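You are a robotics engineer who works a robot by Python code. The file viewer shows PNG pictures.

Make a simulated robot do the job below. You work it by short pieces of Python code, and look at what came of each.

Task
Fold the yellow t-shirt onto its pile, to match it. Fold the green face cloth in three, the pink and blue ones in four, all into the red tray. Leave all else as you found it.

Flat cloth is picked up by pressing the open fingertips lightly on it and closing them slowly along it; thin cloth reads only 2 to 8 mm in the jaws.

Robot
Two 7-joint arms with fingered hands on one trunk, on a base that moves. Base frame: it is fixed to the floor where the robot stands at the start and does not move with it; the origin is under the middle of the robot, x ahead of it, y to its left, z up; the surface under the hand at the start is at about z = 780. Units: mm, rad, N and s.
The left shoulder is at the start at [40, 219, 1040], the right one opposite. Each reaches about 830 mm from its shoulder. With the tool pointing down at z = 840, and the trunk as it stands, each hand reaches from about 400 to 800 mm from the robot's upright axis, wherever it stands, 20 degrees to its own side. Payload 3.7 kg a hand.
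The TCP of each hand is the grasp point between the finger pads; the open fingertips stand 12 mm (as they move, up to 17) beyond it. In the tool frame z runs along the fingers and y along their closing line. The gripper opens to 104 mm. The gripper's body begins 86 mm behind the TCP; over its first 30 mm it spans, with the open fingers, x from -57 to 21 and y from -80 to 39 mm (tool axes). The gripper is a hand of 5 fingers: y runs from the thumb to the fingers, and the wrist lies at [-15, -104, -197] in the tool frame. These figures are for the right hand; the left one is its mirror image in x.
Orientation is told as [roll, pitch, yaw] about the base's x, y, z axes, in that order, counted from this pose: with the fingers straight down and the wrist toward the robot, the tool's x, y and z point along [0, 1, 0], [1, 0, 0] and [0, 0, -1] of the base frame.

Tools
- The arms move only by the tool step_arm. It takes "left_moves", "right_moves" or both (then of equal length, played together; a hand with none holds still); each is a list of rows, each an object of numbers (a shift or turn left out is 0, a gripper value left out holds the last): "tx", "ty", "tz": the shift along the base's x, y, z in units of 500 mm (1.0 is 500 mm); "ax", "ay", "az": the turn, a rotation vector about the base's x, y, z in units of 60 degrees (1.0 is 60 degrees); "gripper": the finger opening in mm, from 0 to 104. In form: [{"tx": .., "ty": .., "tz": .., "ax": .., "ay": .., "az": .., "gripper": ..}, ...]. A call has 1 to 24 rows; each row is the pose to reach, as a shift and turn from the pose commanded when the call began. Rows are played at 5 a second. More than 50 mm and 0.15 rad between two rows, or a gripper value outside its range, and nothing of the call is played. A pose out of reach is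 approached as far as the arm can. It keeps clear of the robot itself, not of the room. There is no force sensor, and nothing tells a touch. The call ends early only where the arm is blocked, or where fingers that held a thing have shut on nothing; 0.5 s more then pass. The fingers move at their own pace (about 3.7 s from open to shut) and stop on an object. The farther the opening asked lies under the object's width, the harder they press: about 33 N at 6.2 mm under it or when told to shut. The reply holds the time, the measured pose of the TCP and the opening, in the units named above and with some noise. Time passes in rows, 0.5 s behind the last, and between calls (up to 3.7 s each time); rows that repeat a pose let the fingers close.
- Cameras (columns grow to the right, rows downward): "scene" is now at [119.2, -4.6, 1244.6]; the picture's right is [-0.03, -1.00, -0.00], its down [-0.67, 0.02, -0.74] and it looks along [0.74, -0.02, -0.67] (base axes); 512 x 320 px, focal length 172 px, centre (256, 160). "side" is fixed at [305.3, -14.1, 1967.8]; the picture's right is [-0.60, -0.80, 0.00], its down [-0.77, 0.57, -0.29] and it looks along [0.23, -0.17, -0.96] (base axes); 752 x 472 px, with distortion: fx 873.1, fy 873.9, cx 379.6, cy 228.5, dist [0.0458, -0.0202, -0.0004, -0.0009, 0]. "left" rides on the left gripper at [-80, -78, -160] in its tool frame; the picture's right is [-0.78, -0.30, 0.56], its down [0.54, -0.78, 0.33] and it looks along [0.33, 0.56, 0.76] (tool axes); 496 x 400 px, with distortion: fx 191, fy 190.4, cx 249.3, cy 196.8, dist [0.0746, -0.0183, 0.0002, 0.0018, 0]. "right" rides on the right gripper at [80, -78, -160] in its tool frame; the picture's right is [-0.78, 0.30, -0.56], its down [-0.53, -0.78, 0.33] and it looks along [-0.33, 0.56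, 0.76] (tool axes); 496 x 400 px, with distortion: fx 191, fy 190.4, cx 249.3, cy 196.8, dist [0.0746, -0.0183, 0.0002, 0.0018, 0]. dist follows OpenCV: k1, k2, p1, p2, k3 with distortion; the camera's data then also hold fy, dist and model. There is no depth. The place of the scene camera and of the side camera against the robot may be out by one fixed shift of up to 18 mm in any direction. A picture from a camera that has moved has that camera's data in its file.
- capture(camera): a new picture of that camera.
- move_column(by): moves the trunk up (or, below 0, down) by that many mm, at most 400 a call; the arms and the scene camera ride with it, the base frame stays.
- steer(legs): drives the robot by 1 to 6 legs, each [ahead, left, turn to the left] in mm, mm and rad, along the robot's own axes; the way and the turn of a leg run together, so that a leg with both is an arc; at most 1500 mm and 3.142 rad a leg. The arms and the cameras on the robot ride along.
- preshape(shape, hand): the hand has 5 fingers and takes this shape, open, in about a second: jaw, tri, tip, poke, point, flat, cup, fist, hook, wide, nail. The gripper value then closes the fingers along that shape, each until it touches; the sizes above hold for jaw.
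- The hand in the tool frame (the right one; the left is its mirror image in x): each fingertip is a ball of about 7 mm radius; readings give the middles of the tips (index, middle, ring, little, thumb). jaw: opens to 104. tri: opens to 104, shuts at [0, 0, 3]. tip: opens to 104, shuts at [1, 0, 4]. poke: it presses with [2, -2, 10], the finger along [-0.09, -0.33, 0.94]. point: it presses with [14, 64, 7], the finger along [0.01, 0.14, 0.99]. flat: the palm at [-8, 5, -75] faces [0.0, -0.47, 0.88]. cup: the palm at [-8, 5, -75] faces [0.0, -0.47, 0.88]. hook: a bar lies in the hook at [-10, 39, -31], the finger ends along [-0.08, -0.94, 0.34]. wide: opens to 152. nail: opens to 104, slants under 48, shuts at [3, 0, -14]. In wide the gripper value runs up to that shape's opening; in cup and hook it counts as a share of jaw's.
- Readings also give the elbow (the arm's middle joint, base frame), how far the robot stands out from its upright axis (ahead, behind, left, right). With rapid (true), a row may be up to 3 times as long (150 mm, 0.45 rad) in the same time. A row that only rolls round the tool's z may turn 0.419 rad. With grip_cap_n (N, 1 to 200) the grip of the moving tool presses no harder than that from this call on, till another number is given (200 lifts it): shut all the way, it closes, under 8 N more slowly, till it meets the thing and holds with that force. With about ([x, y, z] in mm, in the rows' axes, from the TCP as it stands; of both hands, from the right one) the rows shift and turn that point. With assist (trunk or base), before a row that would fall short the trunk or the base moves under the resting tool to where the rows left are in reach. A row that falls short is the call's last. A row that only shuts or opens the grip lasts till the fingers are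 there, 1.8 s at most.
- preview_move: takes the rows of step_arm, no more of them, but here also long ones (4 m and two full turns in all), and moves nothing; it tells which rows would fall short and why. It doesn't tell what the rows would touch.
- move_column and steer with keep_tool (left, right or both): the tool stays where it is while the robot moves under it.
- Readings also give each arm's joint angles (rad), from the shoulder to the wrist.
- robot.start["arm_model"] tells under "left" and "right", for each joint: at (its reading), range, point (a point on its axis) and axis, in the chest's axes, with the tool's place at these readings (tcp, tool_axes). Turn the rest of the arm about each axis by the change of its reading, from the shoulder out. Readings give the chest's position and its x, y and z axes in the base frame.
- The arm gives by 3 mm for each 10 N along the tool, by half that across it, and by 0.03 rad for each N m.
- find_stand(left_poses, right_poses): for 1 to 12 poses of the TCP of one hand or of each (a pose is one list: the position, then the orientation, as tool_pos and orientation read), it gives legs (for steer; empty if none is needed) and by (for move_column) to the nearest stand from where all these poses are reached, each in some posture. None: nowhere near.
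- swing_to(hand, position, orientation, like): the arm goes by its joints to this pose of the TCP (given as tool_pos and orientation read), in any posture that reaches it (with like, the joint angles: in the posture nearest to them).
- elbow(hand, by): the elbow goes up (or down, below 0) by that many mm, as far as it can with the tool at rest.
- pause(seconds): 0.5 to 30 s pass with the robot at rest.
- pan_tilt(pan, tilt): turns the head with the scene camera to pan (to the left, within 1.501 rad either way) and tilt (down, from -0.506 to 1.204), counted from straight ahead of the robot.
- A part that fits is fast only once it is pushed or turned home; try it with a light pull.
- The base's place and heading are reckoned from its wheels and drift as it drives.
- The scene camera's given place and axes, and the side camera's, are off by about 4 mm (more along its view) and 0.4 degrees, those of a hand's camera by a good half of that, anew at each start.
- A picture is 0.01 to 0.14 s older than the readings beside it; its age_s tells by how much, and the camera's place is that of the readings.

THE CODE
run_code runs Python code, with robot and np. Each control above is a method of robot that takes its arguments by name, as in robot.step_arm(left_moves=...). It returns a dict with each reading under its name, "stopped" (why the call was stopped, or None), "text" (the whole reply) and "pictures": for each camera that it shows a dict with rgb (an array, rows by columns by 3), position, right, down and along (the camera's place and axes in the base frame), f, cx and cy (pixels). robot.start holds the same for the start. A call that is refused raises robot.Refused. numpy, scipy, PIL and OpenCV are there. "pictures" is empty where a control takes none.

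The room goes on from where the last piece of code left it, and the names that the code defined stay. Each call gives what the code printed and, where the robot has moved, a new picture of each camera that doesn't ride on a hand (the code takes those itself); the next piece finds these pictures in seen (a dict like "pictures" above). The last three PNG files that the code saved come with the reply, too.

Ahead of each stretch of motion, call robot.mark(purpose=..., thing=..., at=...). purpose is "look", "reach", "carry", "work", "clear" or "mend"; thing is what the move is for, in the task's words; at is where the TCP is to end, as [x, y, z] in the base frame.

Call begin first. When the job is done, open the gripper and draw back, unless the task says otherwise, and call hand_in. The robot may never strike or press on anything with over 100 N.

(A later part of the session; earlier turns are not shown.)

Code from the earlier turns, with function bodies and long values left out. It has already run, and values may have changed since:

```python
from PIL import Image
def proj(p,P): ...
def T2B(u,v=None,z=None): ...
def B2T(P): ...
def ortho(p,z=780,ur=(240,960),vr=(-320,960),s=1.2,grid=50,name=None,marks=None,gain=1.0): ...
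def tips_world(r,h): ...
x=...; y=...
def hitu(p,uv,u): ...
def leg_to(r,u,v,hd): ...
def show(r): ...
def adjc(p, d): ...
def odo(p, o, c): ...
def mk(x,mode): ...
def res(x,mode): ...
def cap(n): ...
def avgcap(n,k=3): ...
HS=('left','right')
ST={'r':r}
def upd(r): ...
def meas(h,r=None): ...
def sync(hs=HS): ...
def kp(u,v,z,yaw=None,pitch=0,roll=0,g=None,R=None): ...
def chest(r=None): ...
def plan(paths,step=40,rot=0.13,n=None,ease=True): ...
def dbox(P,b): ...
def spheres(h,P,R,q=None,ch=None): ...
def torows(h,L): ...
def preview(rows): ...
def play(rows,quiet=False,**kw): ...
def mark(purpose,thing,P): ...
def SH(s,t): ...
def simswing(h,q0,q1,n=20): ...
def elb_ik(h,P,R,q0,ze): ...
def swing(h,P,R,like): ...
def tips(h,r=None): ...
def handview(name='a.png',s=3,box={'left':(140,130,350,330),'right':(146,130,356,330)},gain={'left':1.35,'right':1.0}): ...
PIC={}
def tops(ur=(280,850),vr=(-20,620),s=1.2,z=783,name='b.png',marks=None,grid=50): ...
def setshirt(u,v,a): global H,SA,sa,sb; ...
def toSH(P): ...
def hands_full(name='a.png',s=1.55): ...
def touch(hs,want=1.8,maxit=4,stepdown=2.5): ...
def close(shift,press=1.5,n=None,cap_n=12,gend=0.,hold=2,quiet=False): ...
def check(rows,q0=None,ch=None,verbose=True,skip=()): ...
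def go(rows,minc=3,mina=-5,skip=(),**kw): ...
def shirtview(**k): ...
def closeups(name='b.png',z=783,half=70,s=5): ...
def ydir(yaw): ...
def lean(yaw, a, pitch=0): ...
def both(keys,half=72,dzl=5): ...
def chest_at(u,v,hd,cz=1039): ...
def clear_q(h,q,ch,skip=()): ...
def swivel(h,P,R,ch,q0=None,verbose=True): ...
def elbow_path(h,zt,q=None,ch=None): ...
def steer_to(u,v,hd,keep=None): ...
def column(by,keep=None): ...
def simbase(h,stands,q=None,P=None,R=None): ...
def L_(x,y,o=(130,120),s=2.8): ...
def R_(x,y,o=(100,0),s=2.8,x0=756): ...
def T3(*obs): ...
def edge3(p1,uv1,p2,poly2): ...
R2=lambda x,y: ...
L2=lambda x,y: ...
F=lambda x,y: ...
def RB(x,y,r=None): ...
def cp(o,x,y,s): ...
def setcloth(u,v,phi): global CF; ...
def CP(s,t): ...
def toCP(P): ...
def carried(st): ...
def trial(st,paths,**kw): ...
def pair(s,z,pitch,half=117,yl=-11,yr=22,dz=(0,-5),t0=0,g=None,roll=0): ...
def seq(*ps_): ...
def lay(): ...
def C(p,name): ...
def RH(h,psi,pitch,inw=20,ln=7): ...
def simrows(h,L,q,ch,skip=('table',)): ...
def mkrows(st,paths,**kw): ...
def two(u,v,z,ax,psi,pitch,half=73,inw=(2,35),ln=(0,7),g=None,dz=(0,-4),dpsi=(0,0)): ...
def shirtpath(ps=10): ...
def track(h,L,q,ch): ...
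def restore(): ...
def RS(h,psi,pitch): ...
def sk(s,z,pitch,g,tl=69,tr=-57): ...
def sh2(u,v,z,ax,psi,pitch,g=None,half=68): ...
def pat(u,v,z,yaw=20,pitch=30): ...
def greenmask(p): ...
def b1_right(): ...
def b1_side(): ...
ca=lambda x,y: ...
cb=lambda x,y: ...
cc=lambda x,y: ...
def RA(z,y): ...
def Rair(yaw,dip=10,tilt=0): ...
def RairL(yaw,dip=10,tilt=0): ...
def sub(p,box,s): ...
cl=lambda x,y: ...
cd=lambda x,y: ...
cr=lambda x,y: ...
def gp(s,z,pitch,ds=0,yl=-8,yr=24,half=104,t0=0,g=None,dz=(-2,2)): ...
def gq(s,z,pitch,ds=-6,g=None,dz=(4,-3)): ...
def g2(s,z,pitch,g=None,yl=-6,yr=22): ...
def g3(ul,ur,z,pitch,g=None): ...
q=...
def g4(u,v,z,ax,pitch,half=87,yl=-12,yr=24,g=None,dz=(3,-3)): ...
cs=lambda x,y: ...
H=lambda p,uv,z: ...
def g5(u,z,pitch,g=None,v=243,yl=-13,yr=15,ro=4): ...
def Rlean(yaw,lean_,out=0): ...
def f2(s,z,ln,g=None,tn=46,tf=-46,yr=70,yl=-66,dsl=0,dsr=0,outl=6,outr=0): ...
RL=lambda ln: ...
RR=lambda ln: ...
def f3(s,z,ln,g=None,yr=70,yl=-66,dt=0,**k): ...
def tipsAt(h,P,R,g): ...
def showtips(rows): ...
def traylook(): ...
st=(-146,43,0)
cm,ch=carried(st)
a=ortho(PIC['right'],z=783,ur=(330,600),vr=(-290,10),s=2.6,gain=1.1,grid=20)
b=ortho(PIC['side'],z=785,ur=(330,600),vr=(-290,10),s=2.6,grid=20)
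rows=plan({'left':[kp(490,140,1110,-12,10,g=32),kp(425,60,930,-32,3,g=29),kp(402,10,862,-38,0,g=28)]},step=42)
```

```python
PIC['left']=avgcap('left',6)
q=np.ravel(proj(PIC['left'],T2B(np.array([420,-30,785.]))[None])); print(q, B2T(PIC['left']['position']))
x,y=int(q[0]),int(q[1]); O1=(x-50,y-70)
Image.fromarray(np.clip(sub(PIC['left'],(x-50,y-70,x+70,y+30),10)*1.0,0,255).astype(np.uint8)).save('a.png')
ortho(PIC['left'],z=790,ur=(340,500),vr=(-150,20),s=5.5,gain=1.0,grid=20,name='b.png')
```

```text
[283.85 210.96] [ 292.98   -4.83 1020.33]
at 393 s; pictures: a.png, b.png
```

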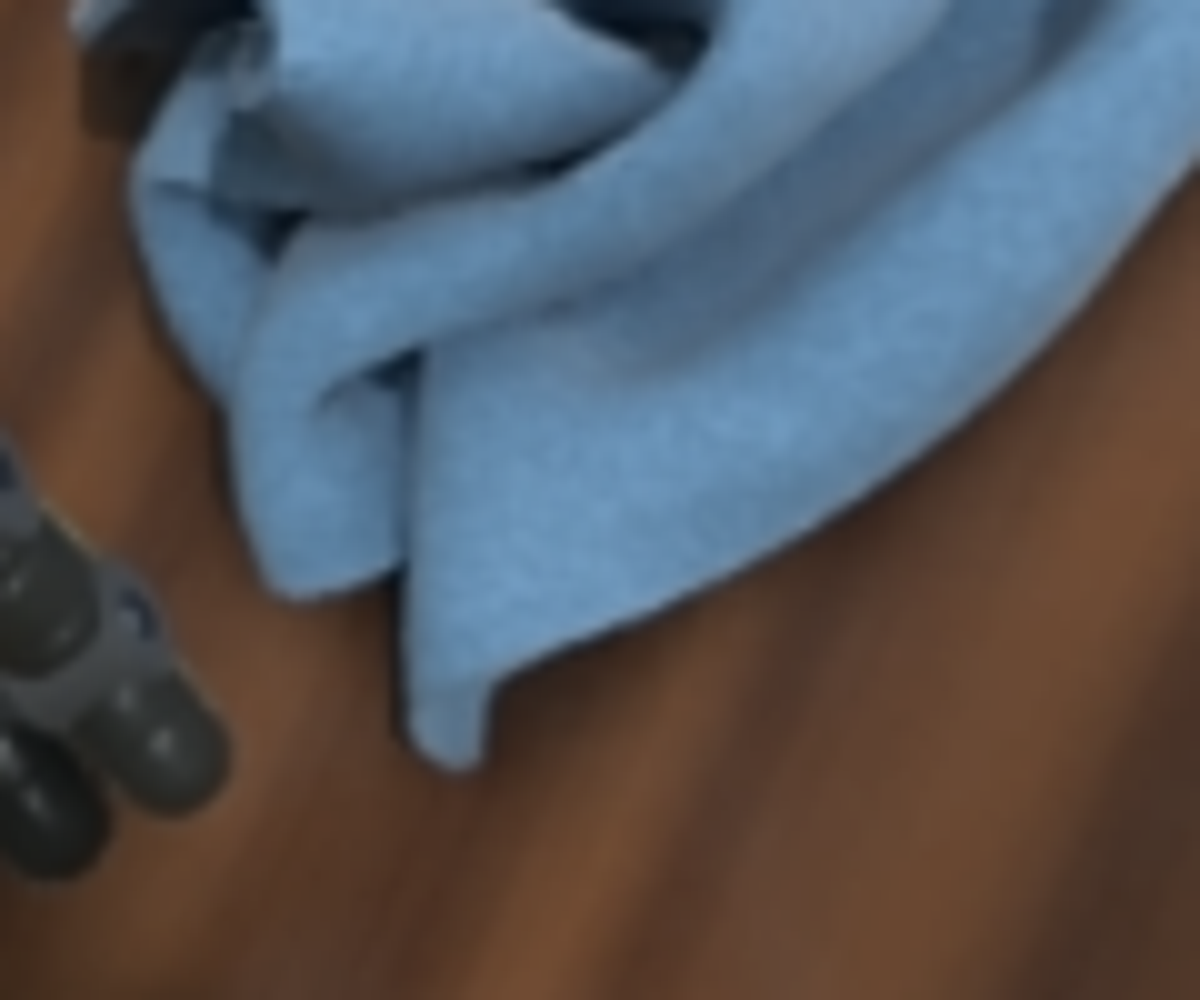

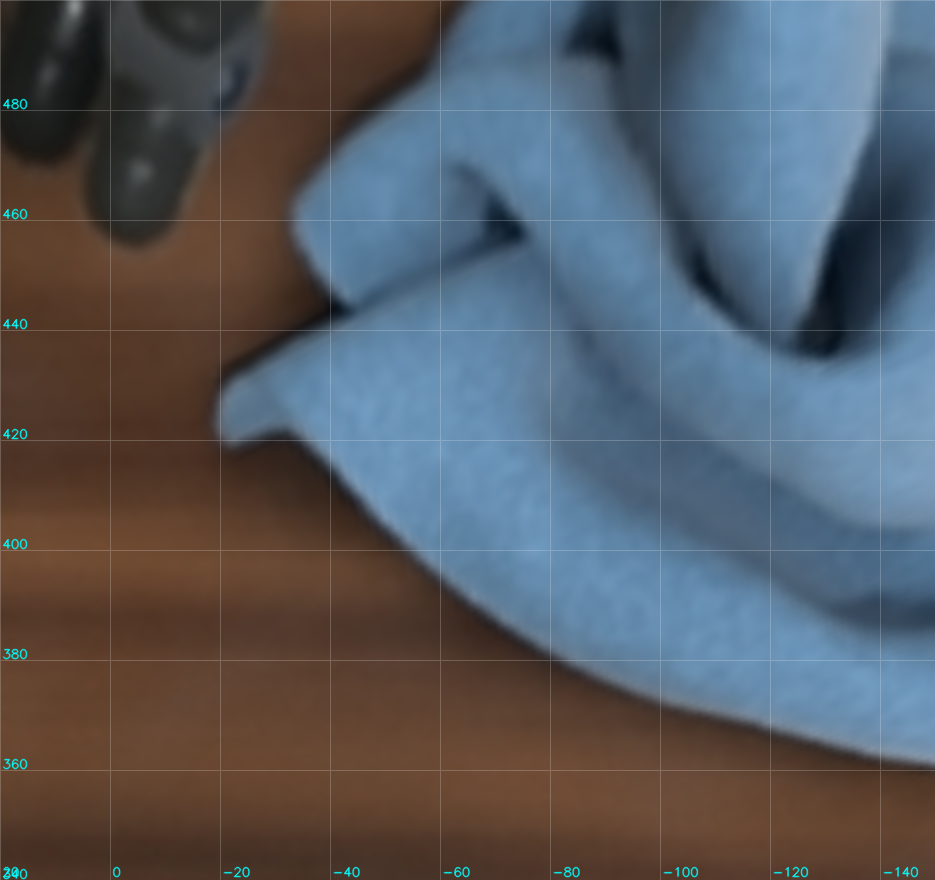

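```python
rows=plan({'left':[kp(404,-40,832,-45,3,g=24),kp(407,-57,812,-47,4,g=23),kp(407,-57,797,-47,4,g=23)]},step=[24,16,7])
mark('reach','blue face cloth',(407,-57,797))
r=go(rows); touch(['left'])
PIC['left']=avgcap('left',4); tp=B2T(tips_world(ST['r'],'left')); print(tp.round(0))
ortho(PIC['left'],z=790,ur=(340,500),vr=(-150,20),s=5.5,gain=1.0,grid=20,name='b.png',marks=tp); Image.fromarray(sub(PIC['left'],(190,160,340,310),6)).save('a.png')
```

```text
left 7 rows; ik err 0.1 margin 0.49 j 2 q [ 0.99  0.09 -1.42  1.07  0.84 -0.68  0.27] elbow [ 167.  269. 1053.] {}
between arms 117 ('cam', 'knuckles', 3)
t 395.1 stopped None base [-142.1   41.2] 0.19 chest z 1222.8
  left [407.7 -57.5 800.2] ypr [-47.1   4.4   0. ] open 23.2 elbow [ 166.  273. 1054.] q [ 1.    0.1  -1.42  1.09  0.84 -0.68  0.27]
  right [ 285.4 -217.7  933.3] ypr [29.7  9.9 -0.1] open 27.7 elbow [ -43. -485. 1175.] q [ 0.81  1.38 -1.15  2.17  0.91 -0.6   0.48]
  dev {'left': ([0.7, -0.5, 3.2], [-0.3, -0.3, -0.1])}
touch {'left': (np.float64(3.2), [797.8, 798.2, 801.3, 814.4, 795.9])}
[[416. -75. 798.]
 [428. -63. 798.]
 [442. -53. 801.]
 [453. -45. 814.]
 [395. -45. 796.]]
at 395 s; pictures: scene, side, b.png, a.png
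```

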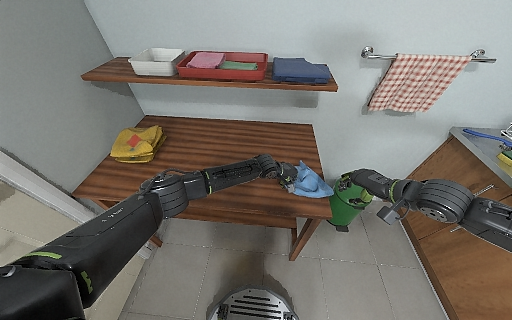

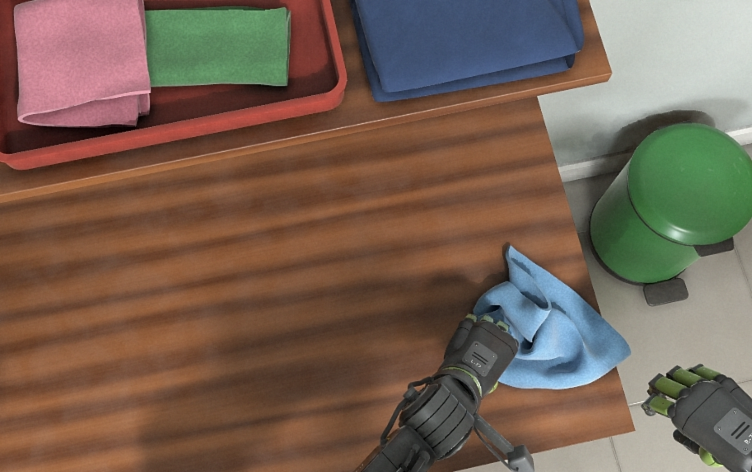

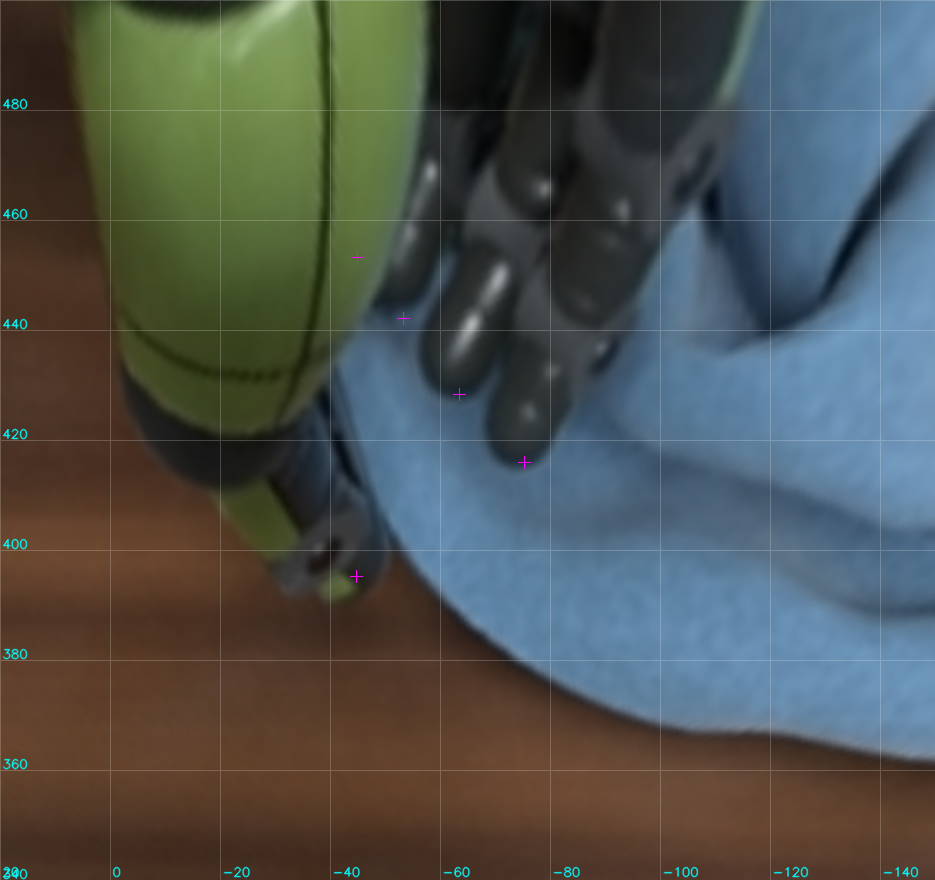

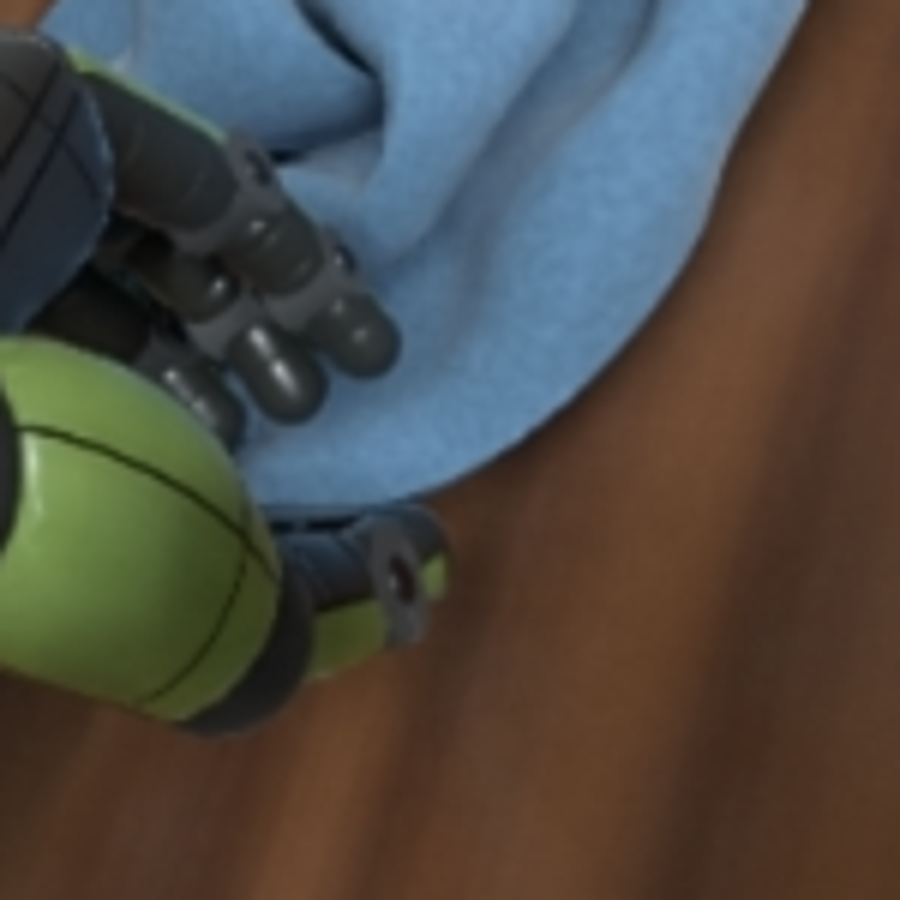

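```python
PIC['left']=avgcap('left',10); PIC['right']=avgcap('right',10); PIC['scene']=avgcap('scene',6)
a=np.clip((sub(PIC['left'],(215,215,285,275),12)/255.)**0.7*255*1.1,0,255).astype(np.uint8)
q=np.ravel(proj(PIC['right'],T2B(np.array([410,-40,785.]))[None])); x,y=int(q[0]),int(q[1])
b=sub(PIC['right'],(x-25,y-22,x+25,y+23),16)
Image.fromarray(np.hstack([a,b])).save('a.png')
Image.fromarray(sub(PIC['side'],(430,300,540,400),8)).save('b.png')
```

```text
at 395 s; pictures: a.png, b.png
```

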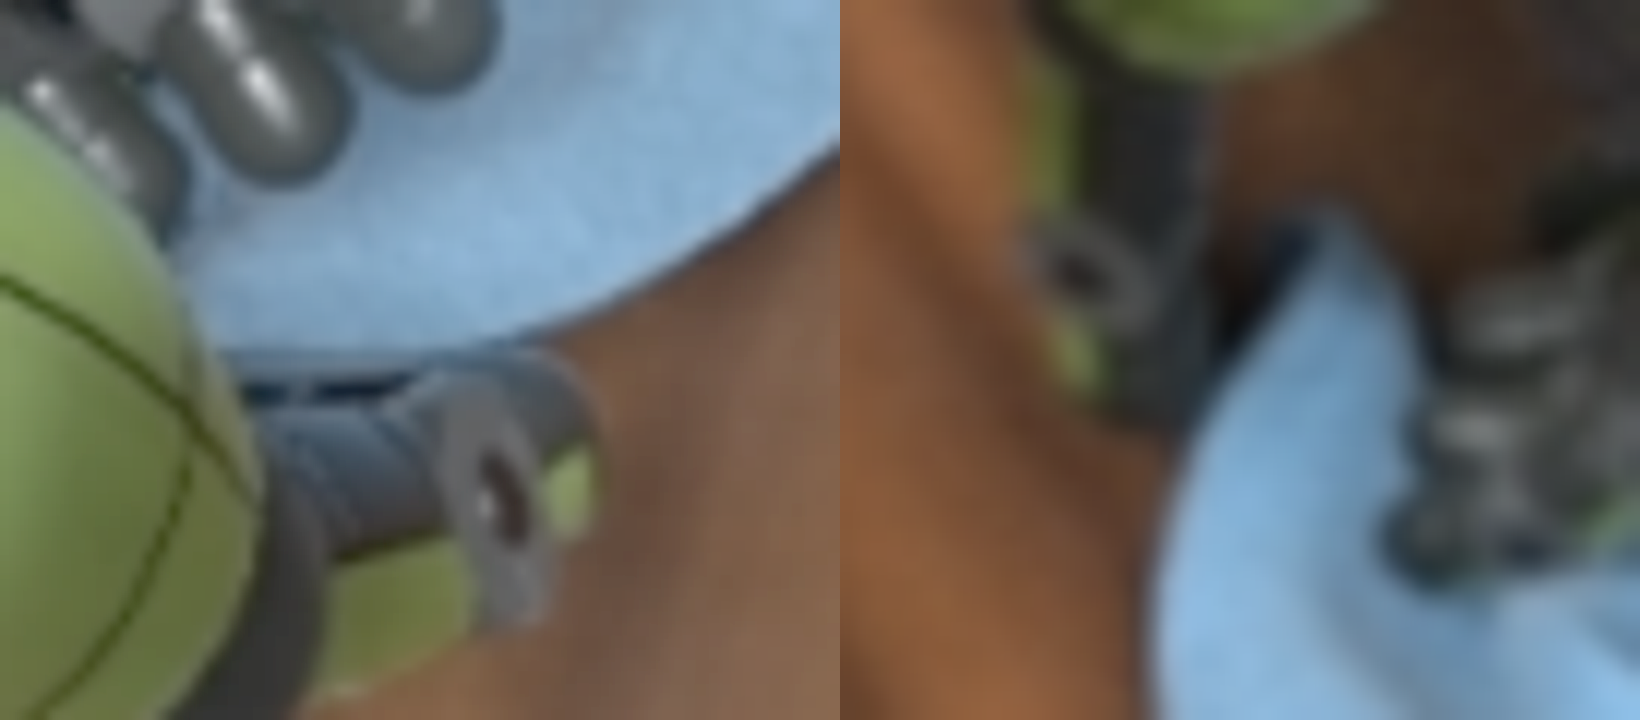

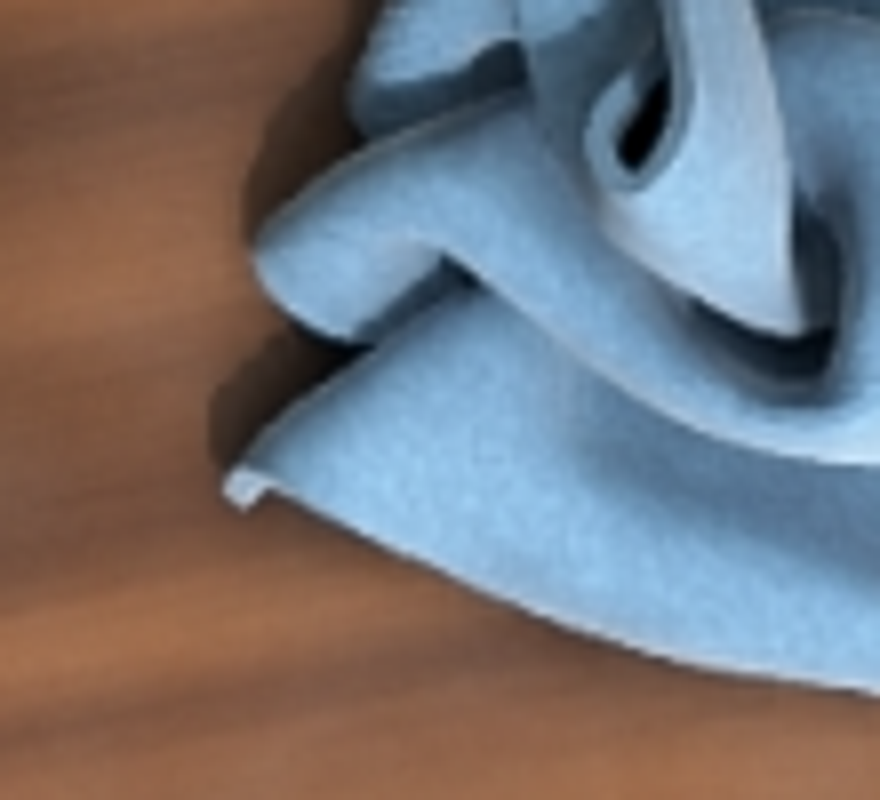

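```python
r=close({'left':5},press=1.5)
PIC['left']=avgcap('left',4); a=sub(PIC['left'],(190,160,340,310),5)
rows=plan({'left':[kp(409,-55,815,-47,4)]},step=9)
mark('work','blue face cloth',(385,70,850))
r=go(rows)
PIC['left']=avgcap('left',4); b=sub(PIC['left'],(190,160,340,310),5); Image.fromarray(np.hstack([a,b])).save('a.png')
PIC['right']=avgcap('right',6); Image.fromarray(sub(PIC['right'],(x-40,y-30,x+60,y+70),8)).save('b.png')
```

```text
t 397.5 stopped None base [-142.1   41.2] 0.19 chest z 1222.8
  left [410.6 -61.2 800.5] ypr [-47.2   4.3  -0.1] open 10.3 elbow [ 167.  266. 1056.] q [ 1.    0.09 -1.42  1.06  0.86 -0.67  0.26]
  right [ 285.7 -217.7  933.3] ypr [29.7  9.9 -0.1] open 27.7 elbow [ -43. -485. 1175.] q [ 0.81  1.38 -1.15  2.17  0.91 -0.6   0.48]
  dev {'left': ([0.2, -0.5, 1.8], [-0.3, -0.2, -0.2])}
left opening 10.3 [[-6.4, 10.1, 4.4], [11.1, 11.9, 2.7], [28.1, 7.8, 0.3], [42.2, 10.1, -12.3], [-0.6, -6.2, 1.3]]
left 2 rows; ik err 0.1 margin 0.5 j 2 q [ 1.02  0.11 -1.41  1.12  0.85 -0.71  0.28] elbow [ 171.  275. 1060.] {}
between arms 117 ('cam', 'knuckles', 0)
t 398.5 stopped None base [-142.    41.2] 0.19 chest z 1222.7
  left [408.5 -54.3 814.4] ypr [-47.1   4.1  -0.1] open 9.5 elbow [ 169.  279. 1060.] q [ 1.02  0.12 -1.4   1.13  0.85 -0.72  0.28]
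  right [ 285.7 -217.5  933.4] ypr [29.7  9.9 -0.1] open 27.7 elbow [ -43. -485. 1175.] q [ 0.81  1.38 -1.15  2.17  0.91 -0.6   0.48]
  dev {'left': ([-0.5, 0.7, -0.6], [-0.2, -0.0, -0.1])}
at 399 s; pictures: scene, side, a.png, b.png
```

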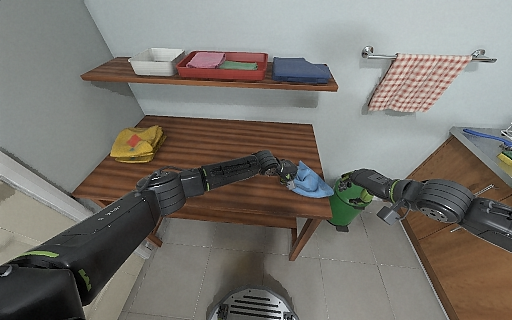

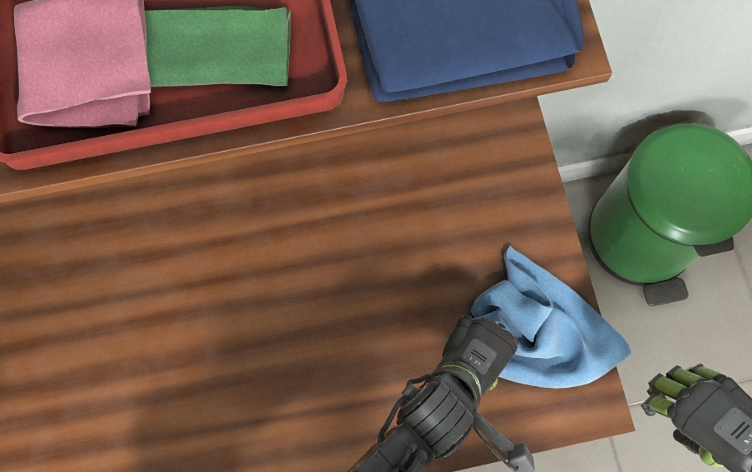

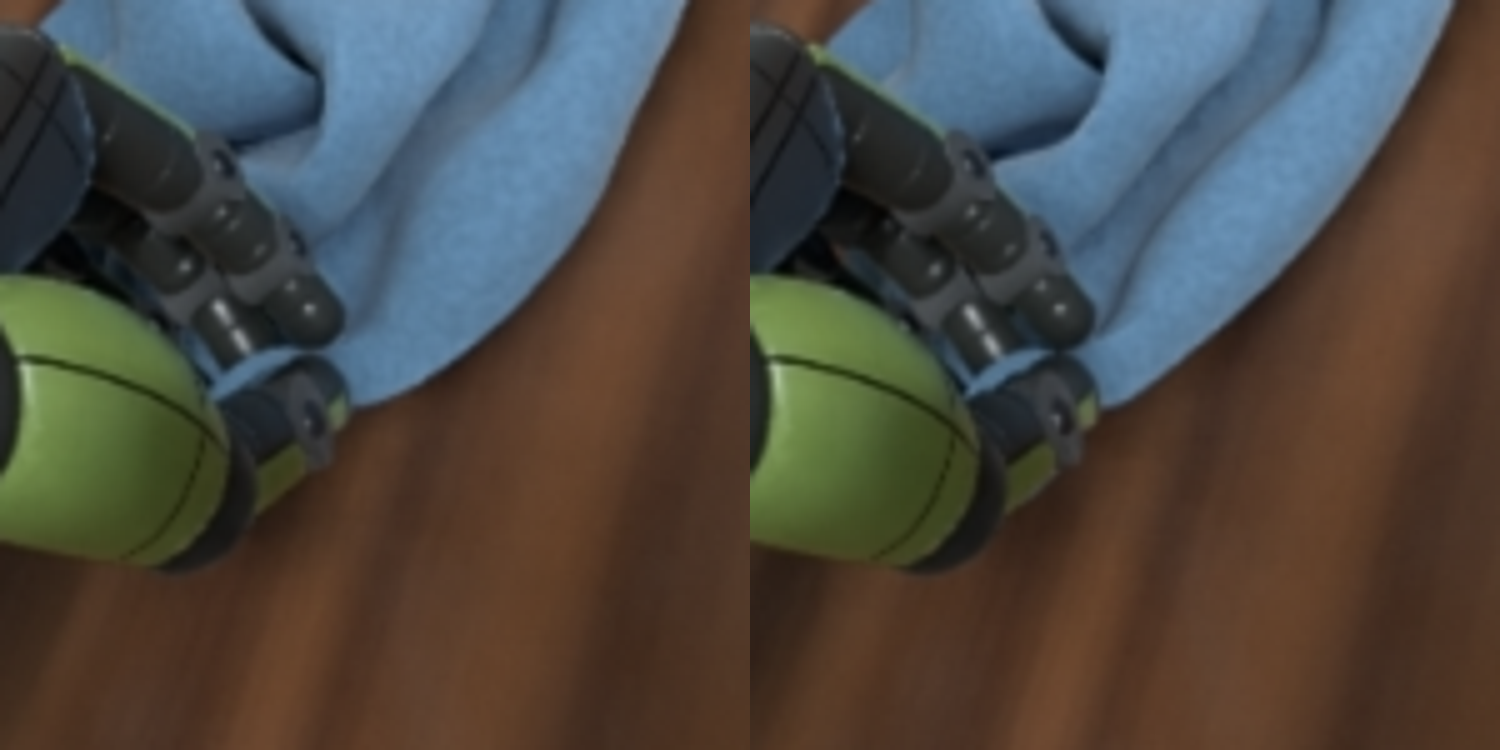

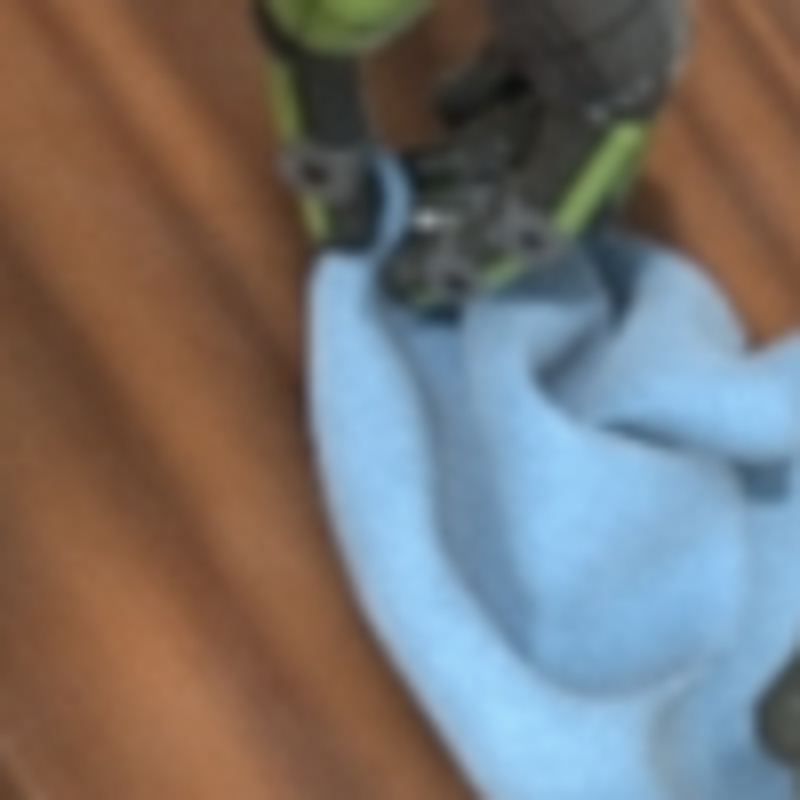

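```python
rows=plan({'left':[kp(392,10,828,-34,4),kp(378,105,828,-18,4)],'right':[kp(310,-200,905,24,7),kp(338,-160,872,16,4)]},step=22)
mark('work','blue face cloth',(378,105,828))
r=go(rows)
for n in ('left','right','side','scene'): PIC[n]=avgcap(n,3)
a=ortho(PIC['right'],z=783,ur=(280,600),vr=(-220,170),s=2.1,gain=1.1,grid=20); b=ortho(PIC['side'],z=785,ur=(280,600),vr=(-220,170),s=2.1,grid=20)
Image.fromarray(np.hstack([a,b])).save('b.png'); hands_full('a.png')
```

```text
left 8 rows; ik err 0.0 margin 0.58 j 2 q [ 0.85  0.53 -1.28  1.68  0.41 -1.04  0.92] elbow [ 116.  404. 1041.] {}
right 8 rows; ik err 0.0 margin 0.37 j 4 q [ 0.79  0.97 -1.16  1.98  0.58 -0.96  0.83] elbow [  40. -430. 1091.] {}
between arms 114 ('cam', 'cam', 7)
t 400.8 stopped None base [-142.1   41.2] 0.19 chest z 1222.6
  left [378.1 105.5 828. ] ypr [-18.1   4.1  -0.1] open 6.1 elbow [ 115.  406. 1044.] q [ 0.86  0.54 -1.29  1.69  0.41 -1.03  0.93]
  right [ 338.6 -160.   872.2] ypr [15.9  4.   0. ] open 27.7 elbow [  38. -429. 1090.] q [ 0.78  0.97 -1.14  1.98  0.58 -0.97  0.83]
  dev {'left': ([0.1, 0.5, 0.0], [-0.1, -0.0, -0.1]), 'right': ([0.6, 0.0, 0.2], [-0.0, 0.0, -0.1])}
at 401 s; pictures: scene, side, b.png, a.png
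```

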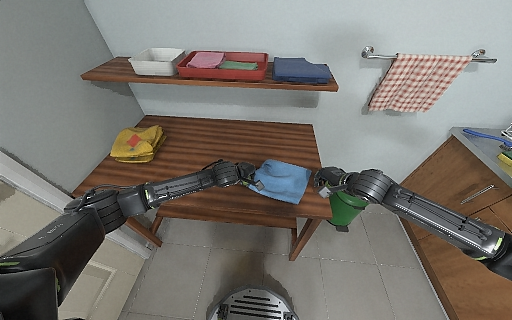

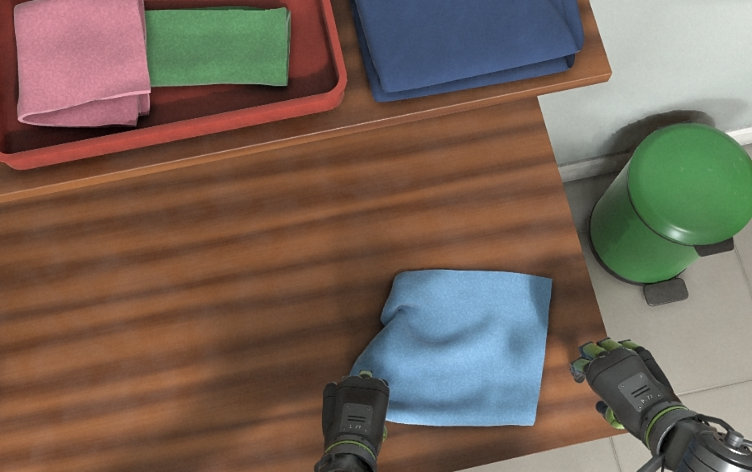

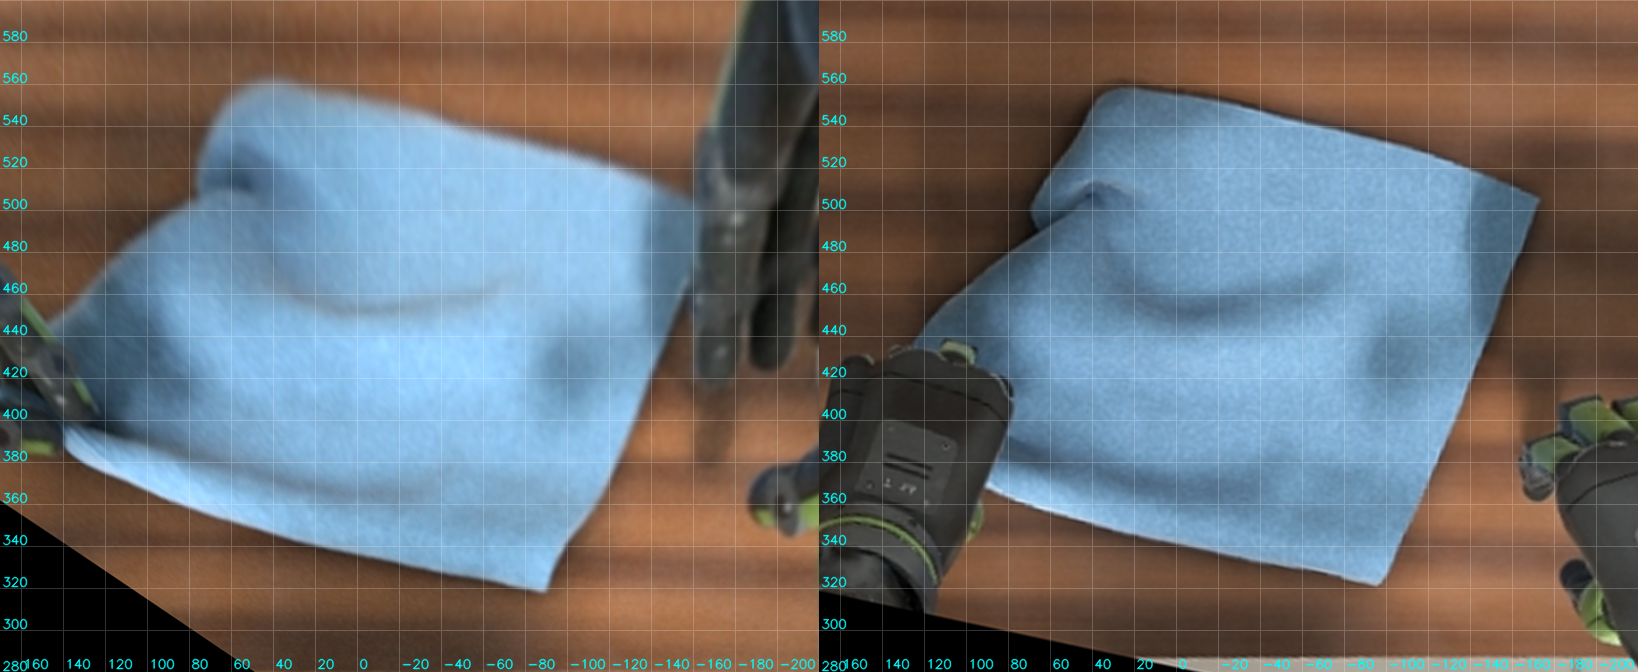

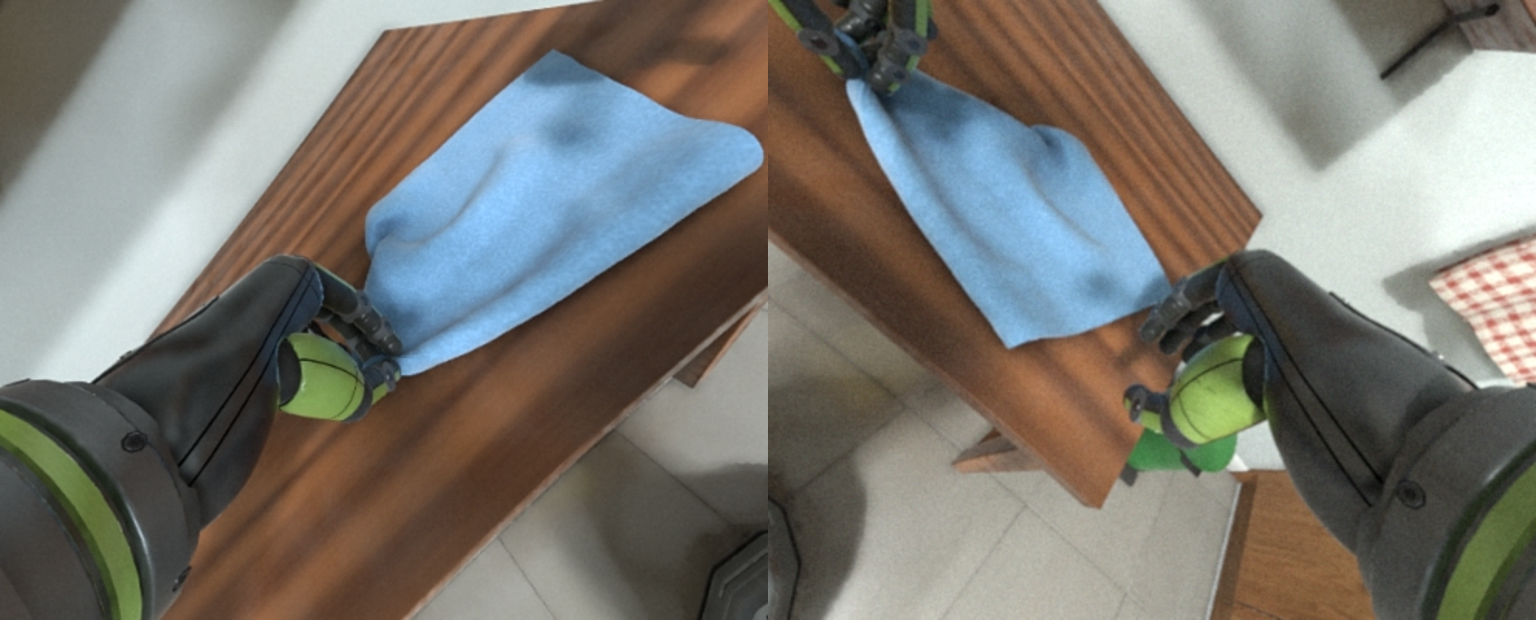

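```python
rows=plan({'right':[kp(334,-95,832,11,4),kp(335,-63,806,9,4),kp(335,-63,790,9,4)],'left':[kp(379,106,828,-24,4),kp(380,107,828,-27,4),kp(380,107,828,-27,4)]},step=[28,18,7])
mark('reach','blue face cloth',(335,-63,790))
r=go(rows); touch(['right'])
closeups('b.png'); handview('a.png')
```

```text
right 8 rows; ik err 0.2 margin 0.55 j 4 q [ 0.66  0.61 -1.22  1.79  0.2  -1.1   1.08] elbow [  68. -345. 1013.] {'table': (39, 'knuckles', 7)}
left 8 rows; ik err 0.1 margin 0.84 j 4 q [ 0.9   0.57 -1.32  1.65  0.54 -0.9   0.75] elbow [ 120.  416. 1055.] {}
between arms 23 ('cam', 'cam', 4)
t 404.2 stopped None base [-142.1   41.2] 0.19 chest z 1222.6
  left [379.4 107.4 829. ] ypr [-26.8   3.9  -0.2] open 6.1 elbow [ 117.  416. 1055.] q [ 0.9   0.58 -1.32  1.66  0.55 -0.91  0.75]
  right [335.6 -61.5 792.4] ypr [ 9.   4.4 -0.3] open 28.9 elbow [  68. -345. 1014.] q [ 0.66  0.61 -1.22  1.8   0.19 -1.11  1.09]
  dev {'right': ([0.6, 1.5, 2.4], [-0.2, -0.5, -0.0]), 'left': ([-0.6, 0.4, 1.0], [-0.2, 0.2, 0.2])}
touch {'right': (np.float64(2.4), [791.3, 790.6, 792.9, 806.3, 787.8])}
at 404 s; pictures: scene, side, b.png, a.png
```

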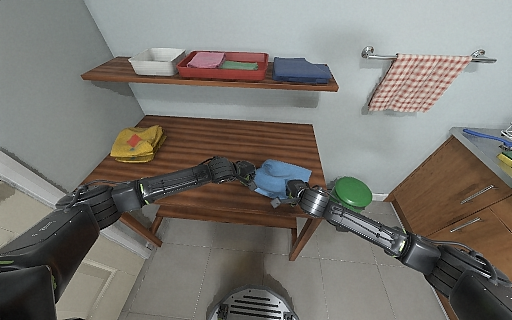

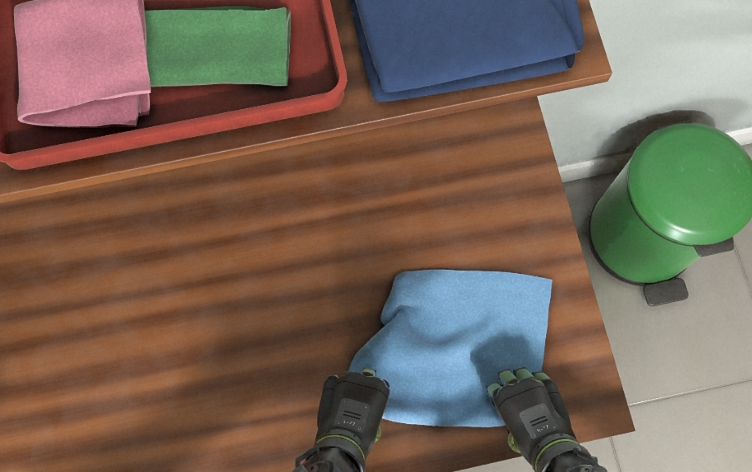

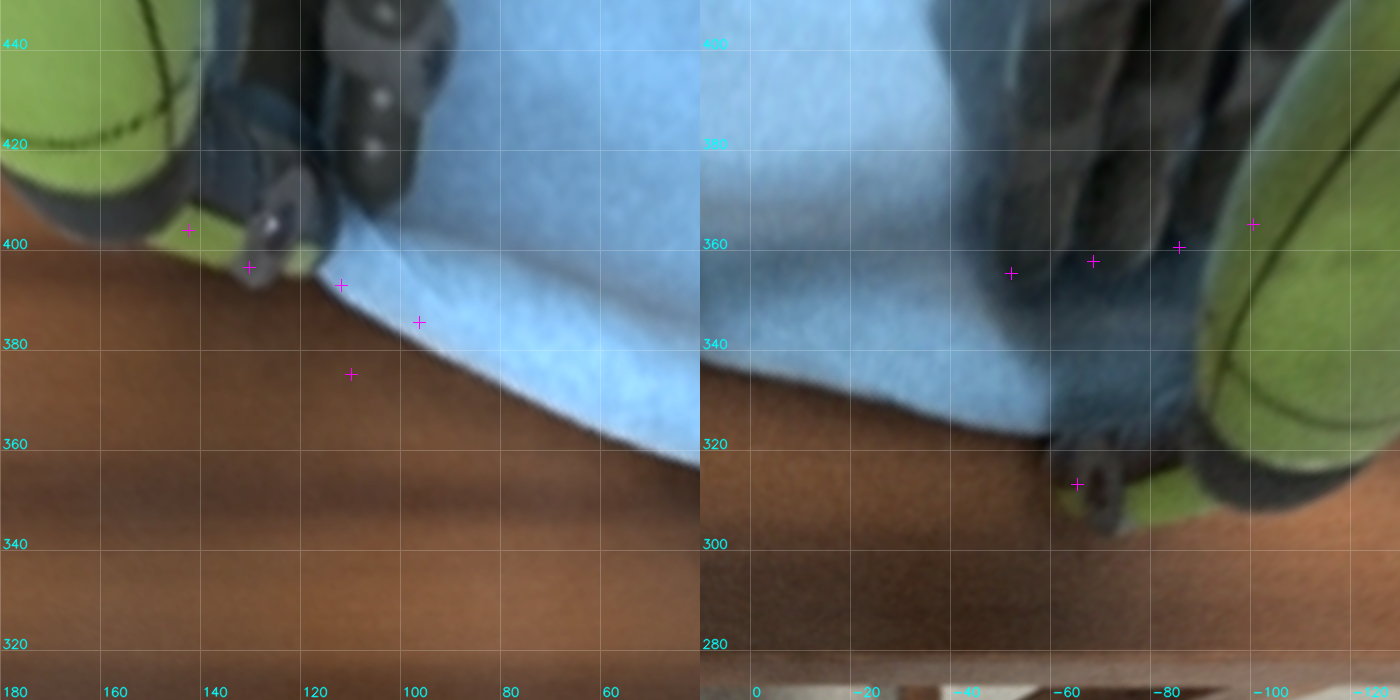

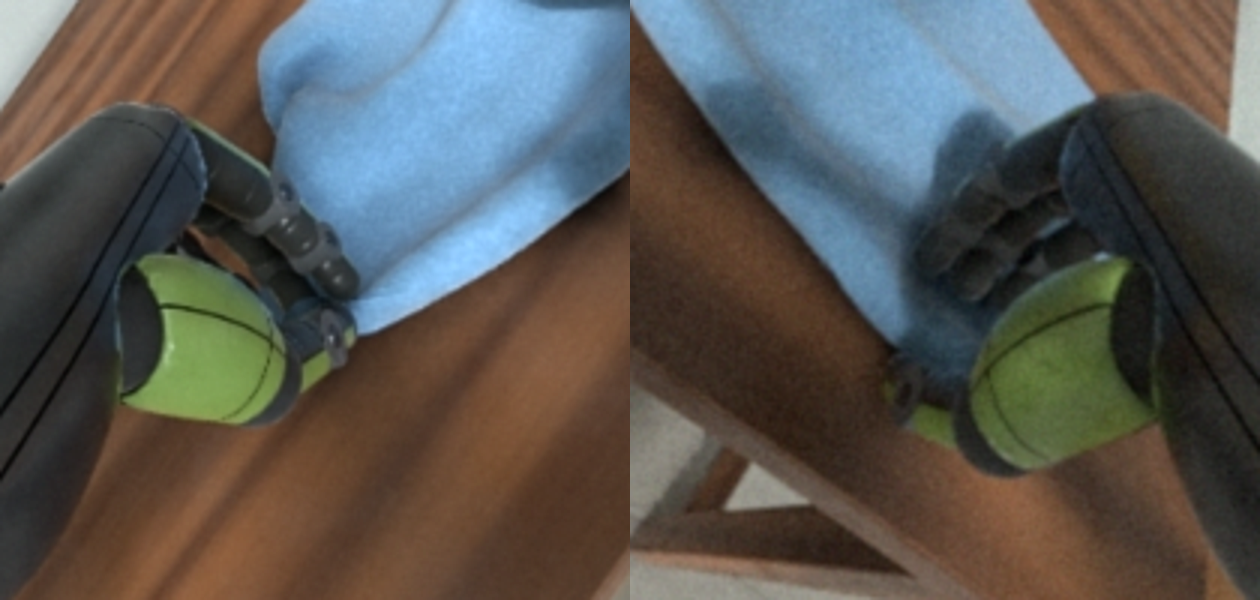

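```python
r=close({'right':8},press=1.8)
print(r['left_fingertips'])
for h in HS: PIC[h]=avgcap(h,5)
a=np.clip((sub(PIC['left'],(205,185,305,285),8)/255.)**0.75*255*1.1,0,255).astype(np.uint8); b=np.clip((sub(PIC['right'],(205,185,305,285),8)/255.)**0.7*255*1.1,0,255).astype(np.uint8)
Image.fromarray(np.hstack([a,b])).save('a.png'); hands_full('b.png')
```

```text
t 406.5 stopped None base [-142.1   41.2] 0.19 chest z 1222.6
  left [379.6 107.4 828.8] ypr [-26.8   3.9  -0.2] open 5.7 elbow [ 117.  416. 1055.] q [ 0.9   0.58 -1.32  1.66  0.55 -0.91  0.75]
  right [343.5 -60.1 793. ] ypr [ 9.   4.2 -0.2] open 12.9 elbow [  71. -340. 1014.] q [ 0.68  0.59 -1.22  1.77  0.21 -1.1   1.08]
  dev {'right': ([0.6, 1.7, 2.4], [-0.1, -0.2, 0.0])}
right opening 12.9 [[5.9, 12.9, 2.6], [-11.0, 10.7, 2.4], [-28.2, 9.1, 0.9], [-43.5, 10.3, -12.8], [1.7, -5.1, 0.1]]
[[-6.6, 8.6, 4.1], [9.9, 10.0, 3.2], [28.0, 5.0, 0.8], [42.2, 6.9, -11.3], [0.1, -5.0, 1.0]]
at 407 s; pictures: scene, side, a.png, b.png
```

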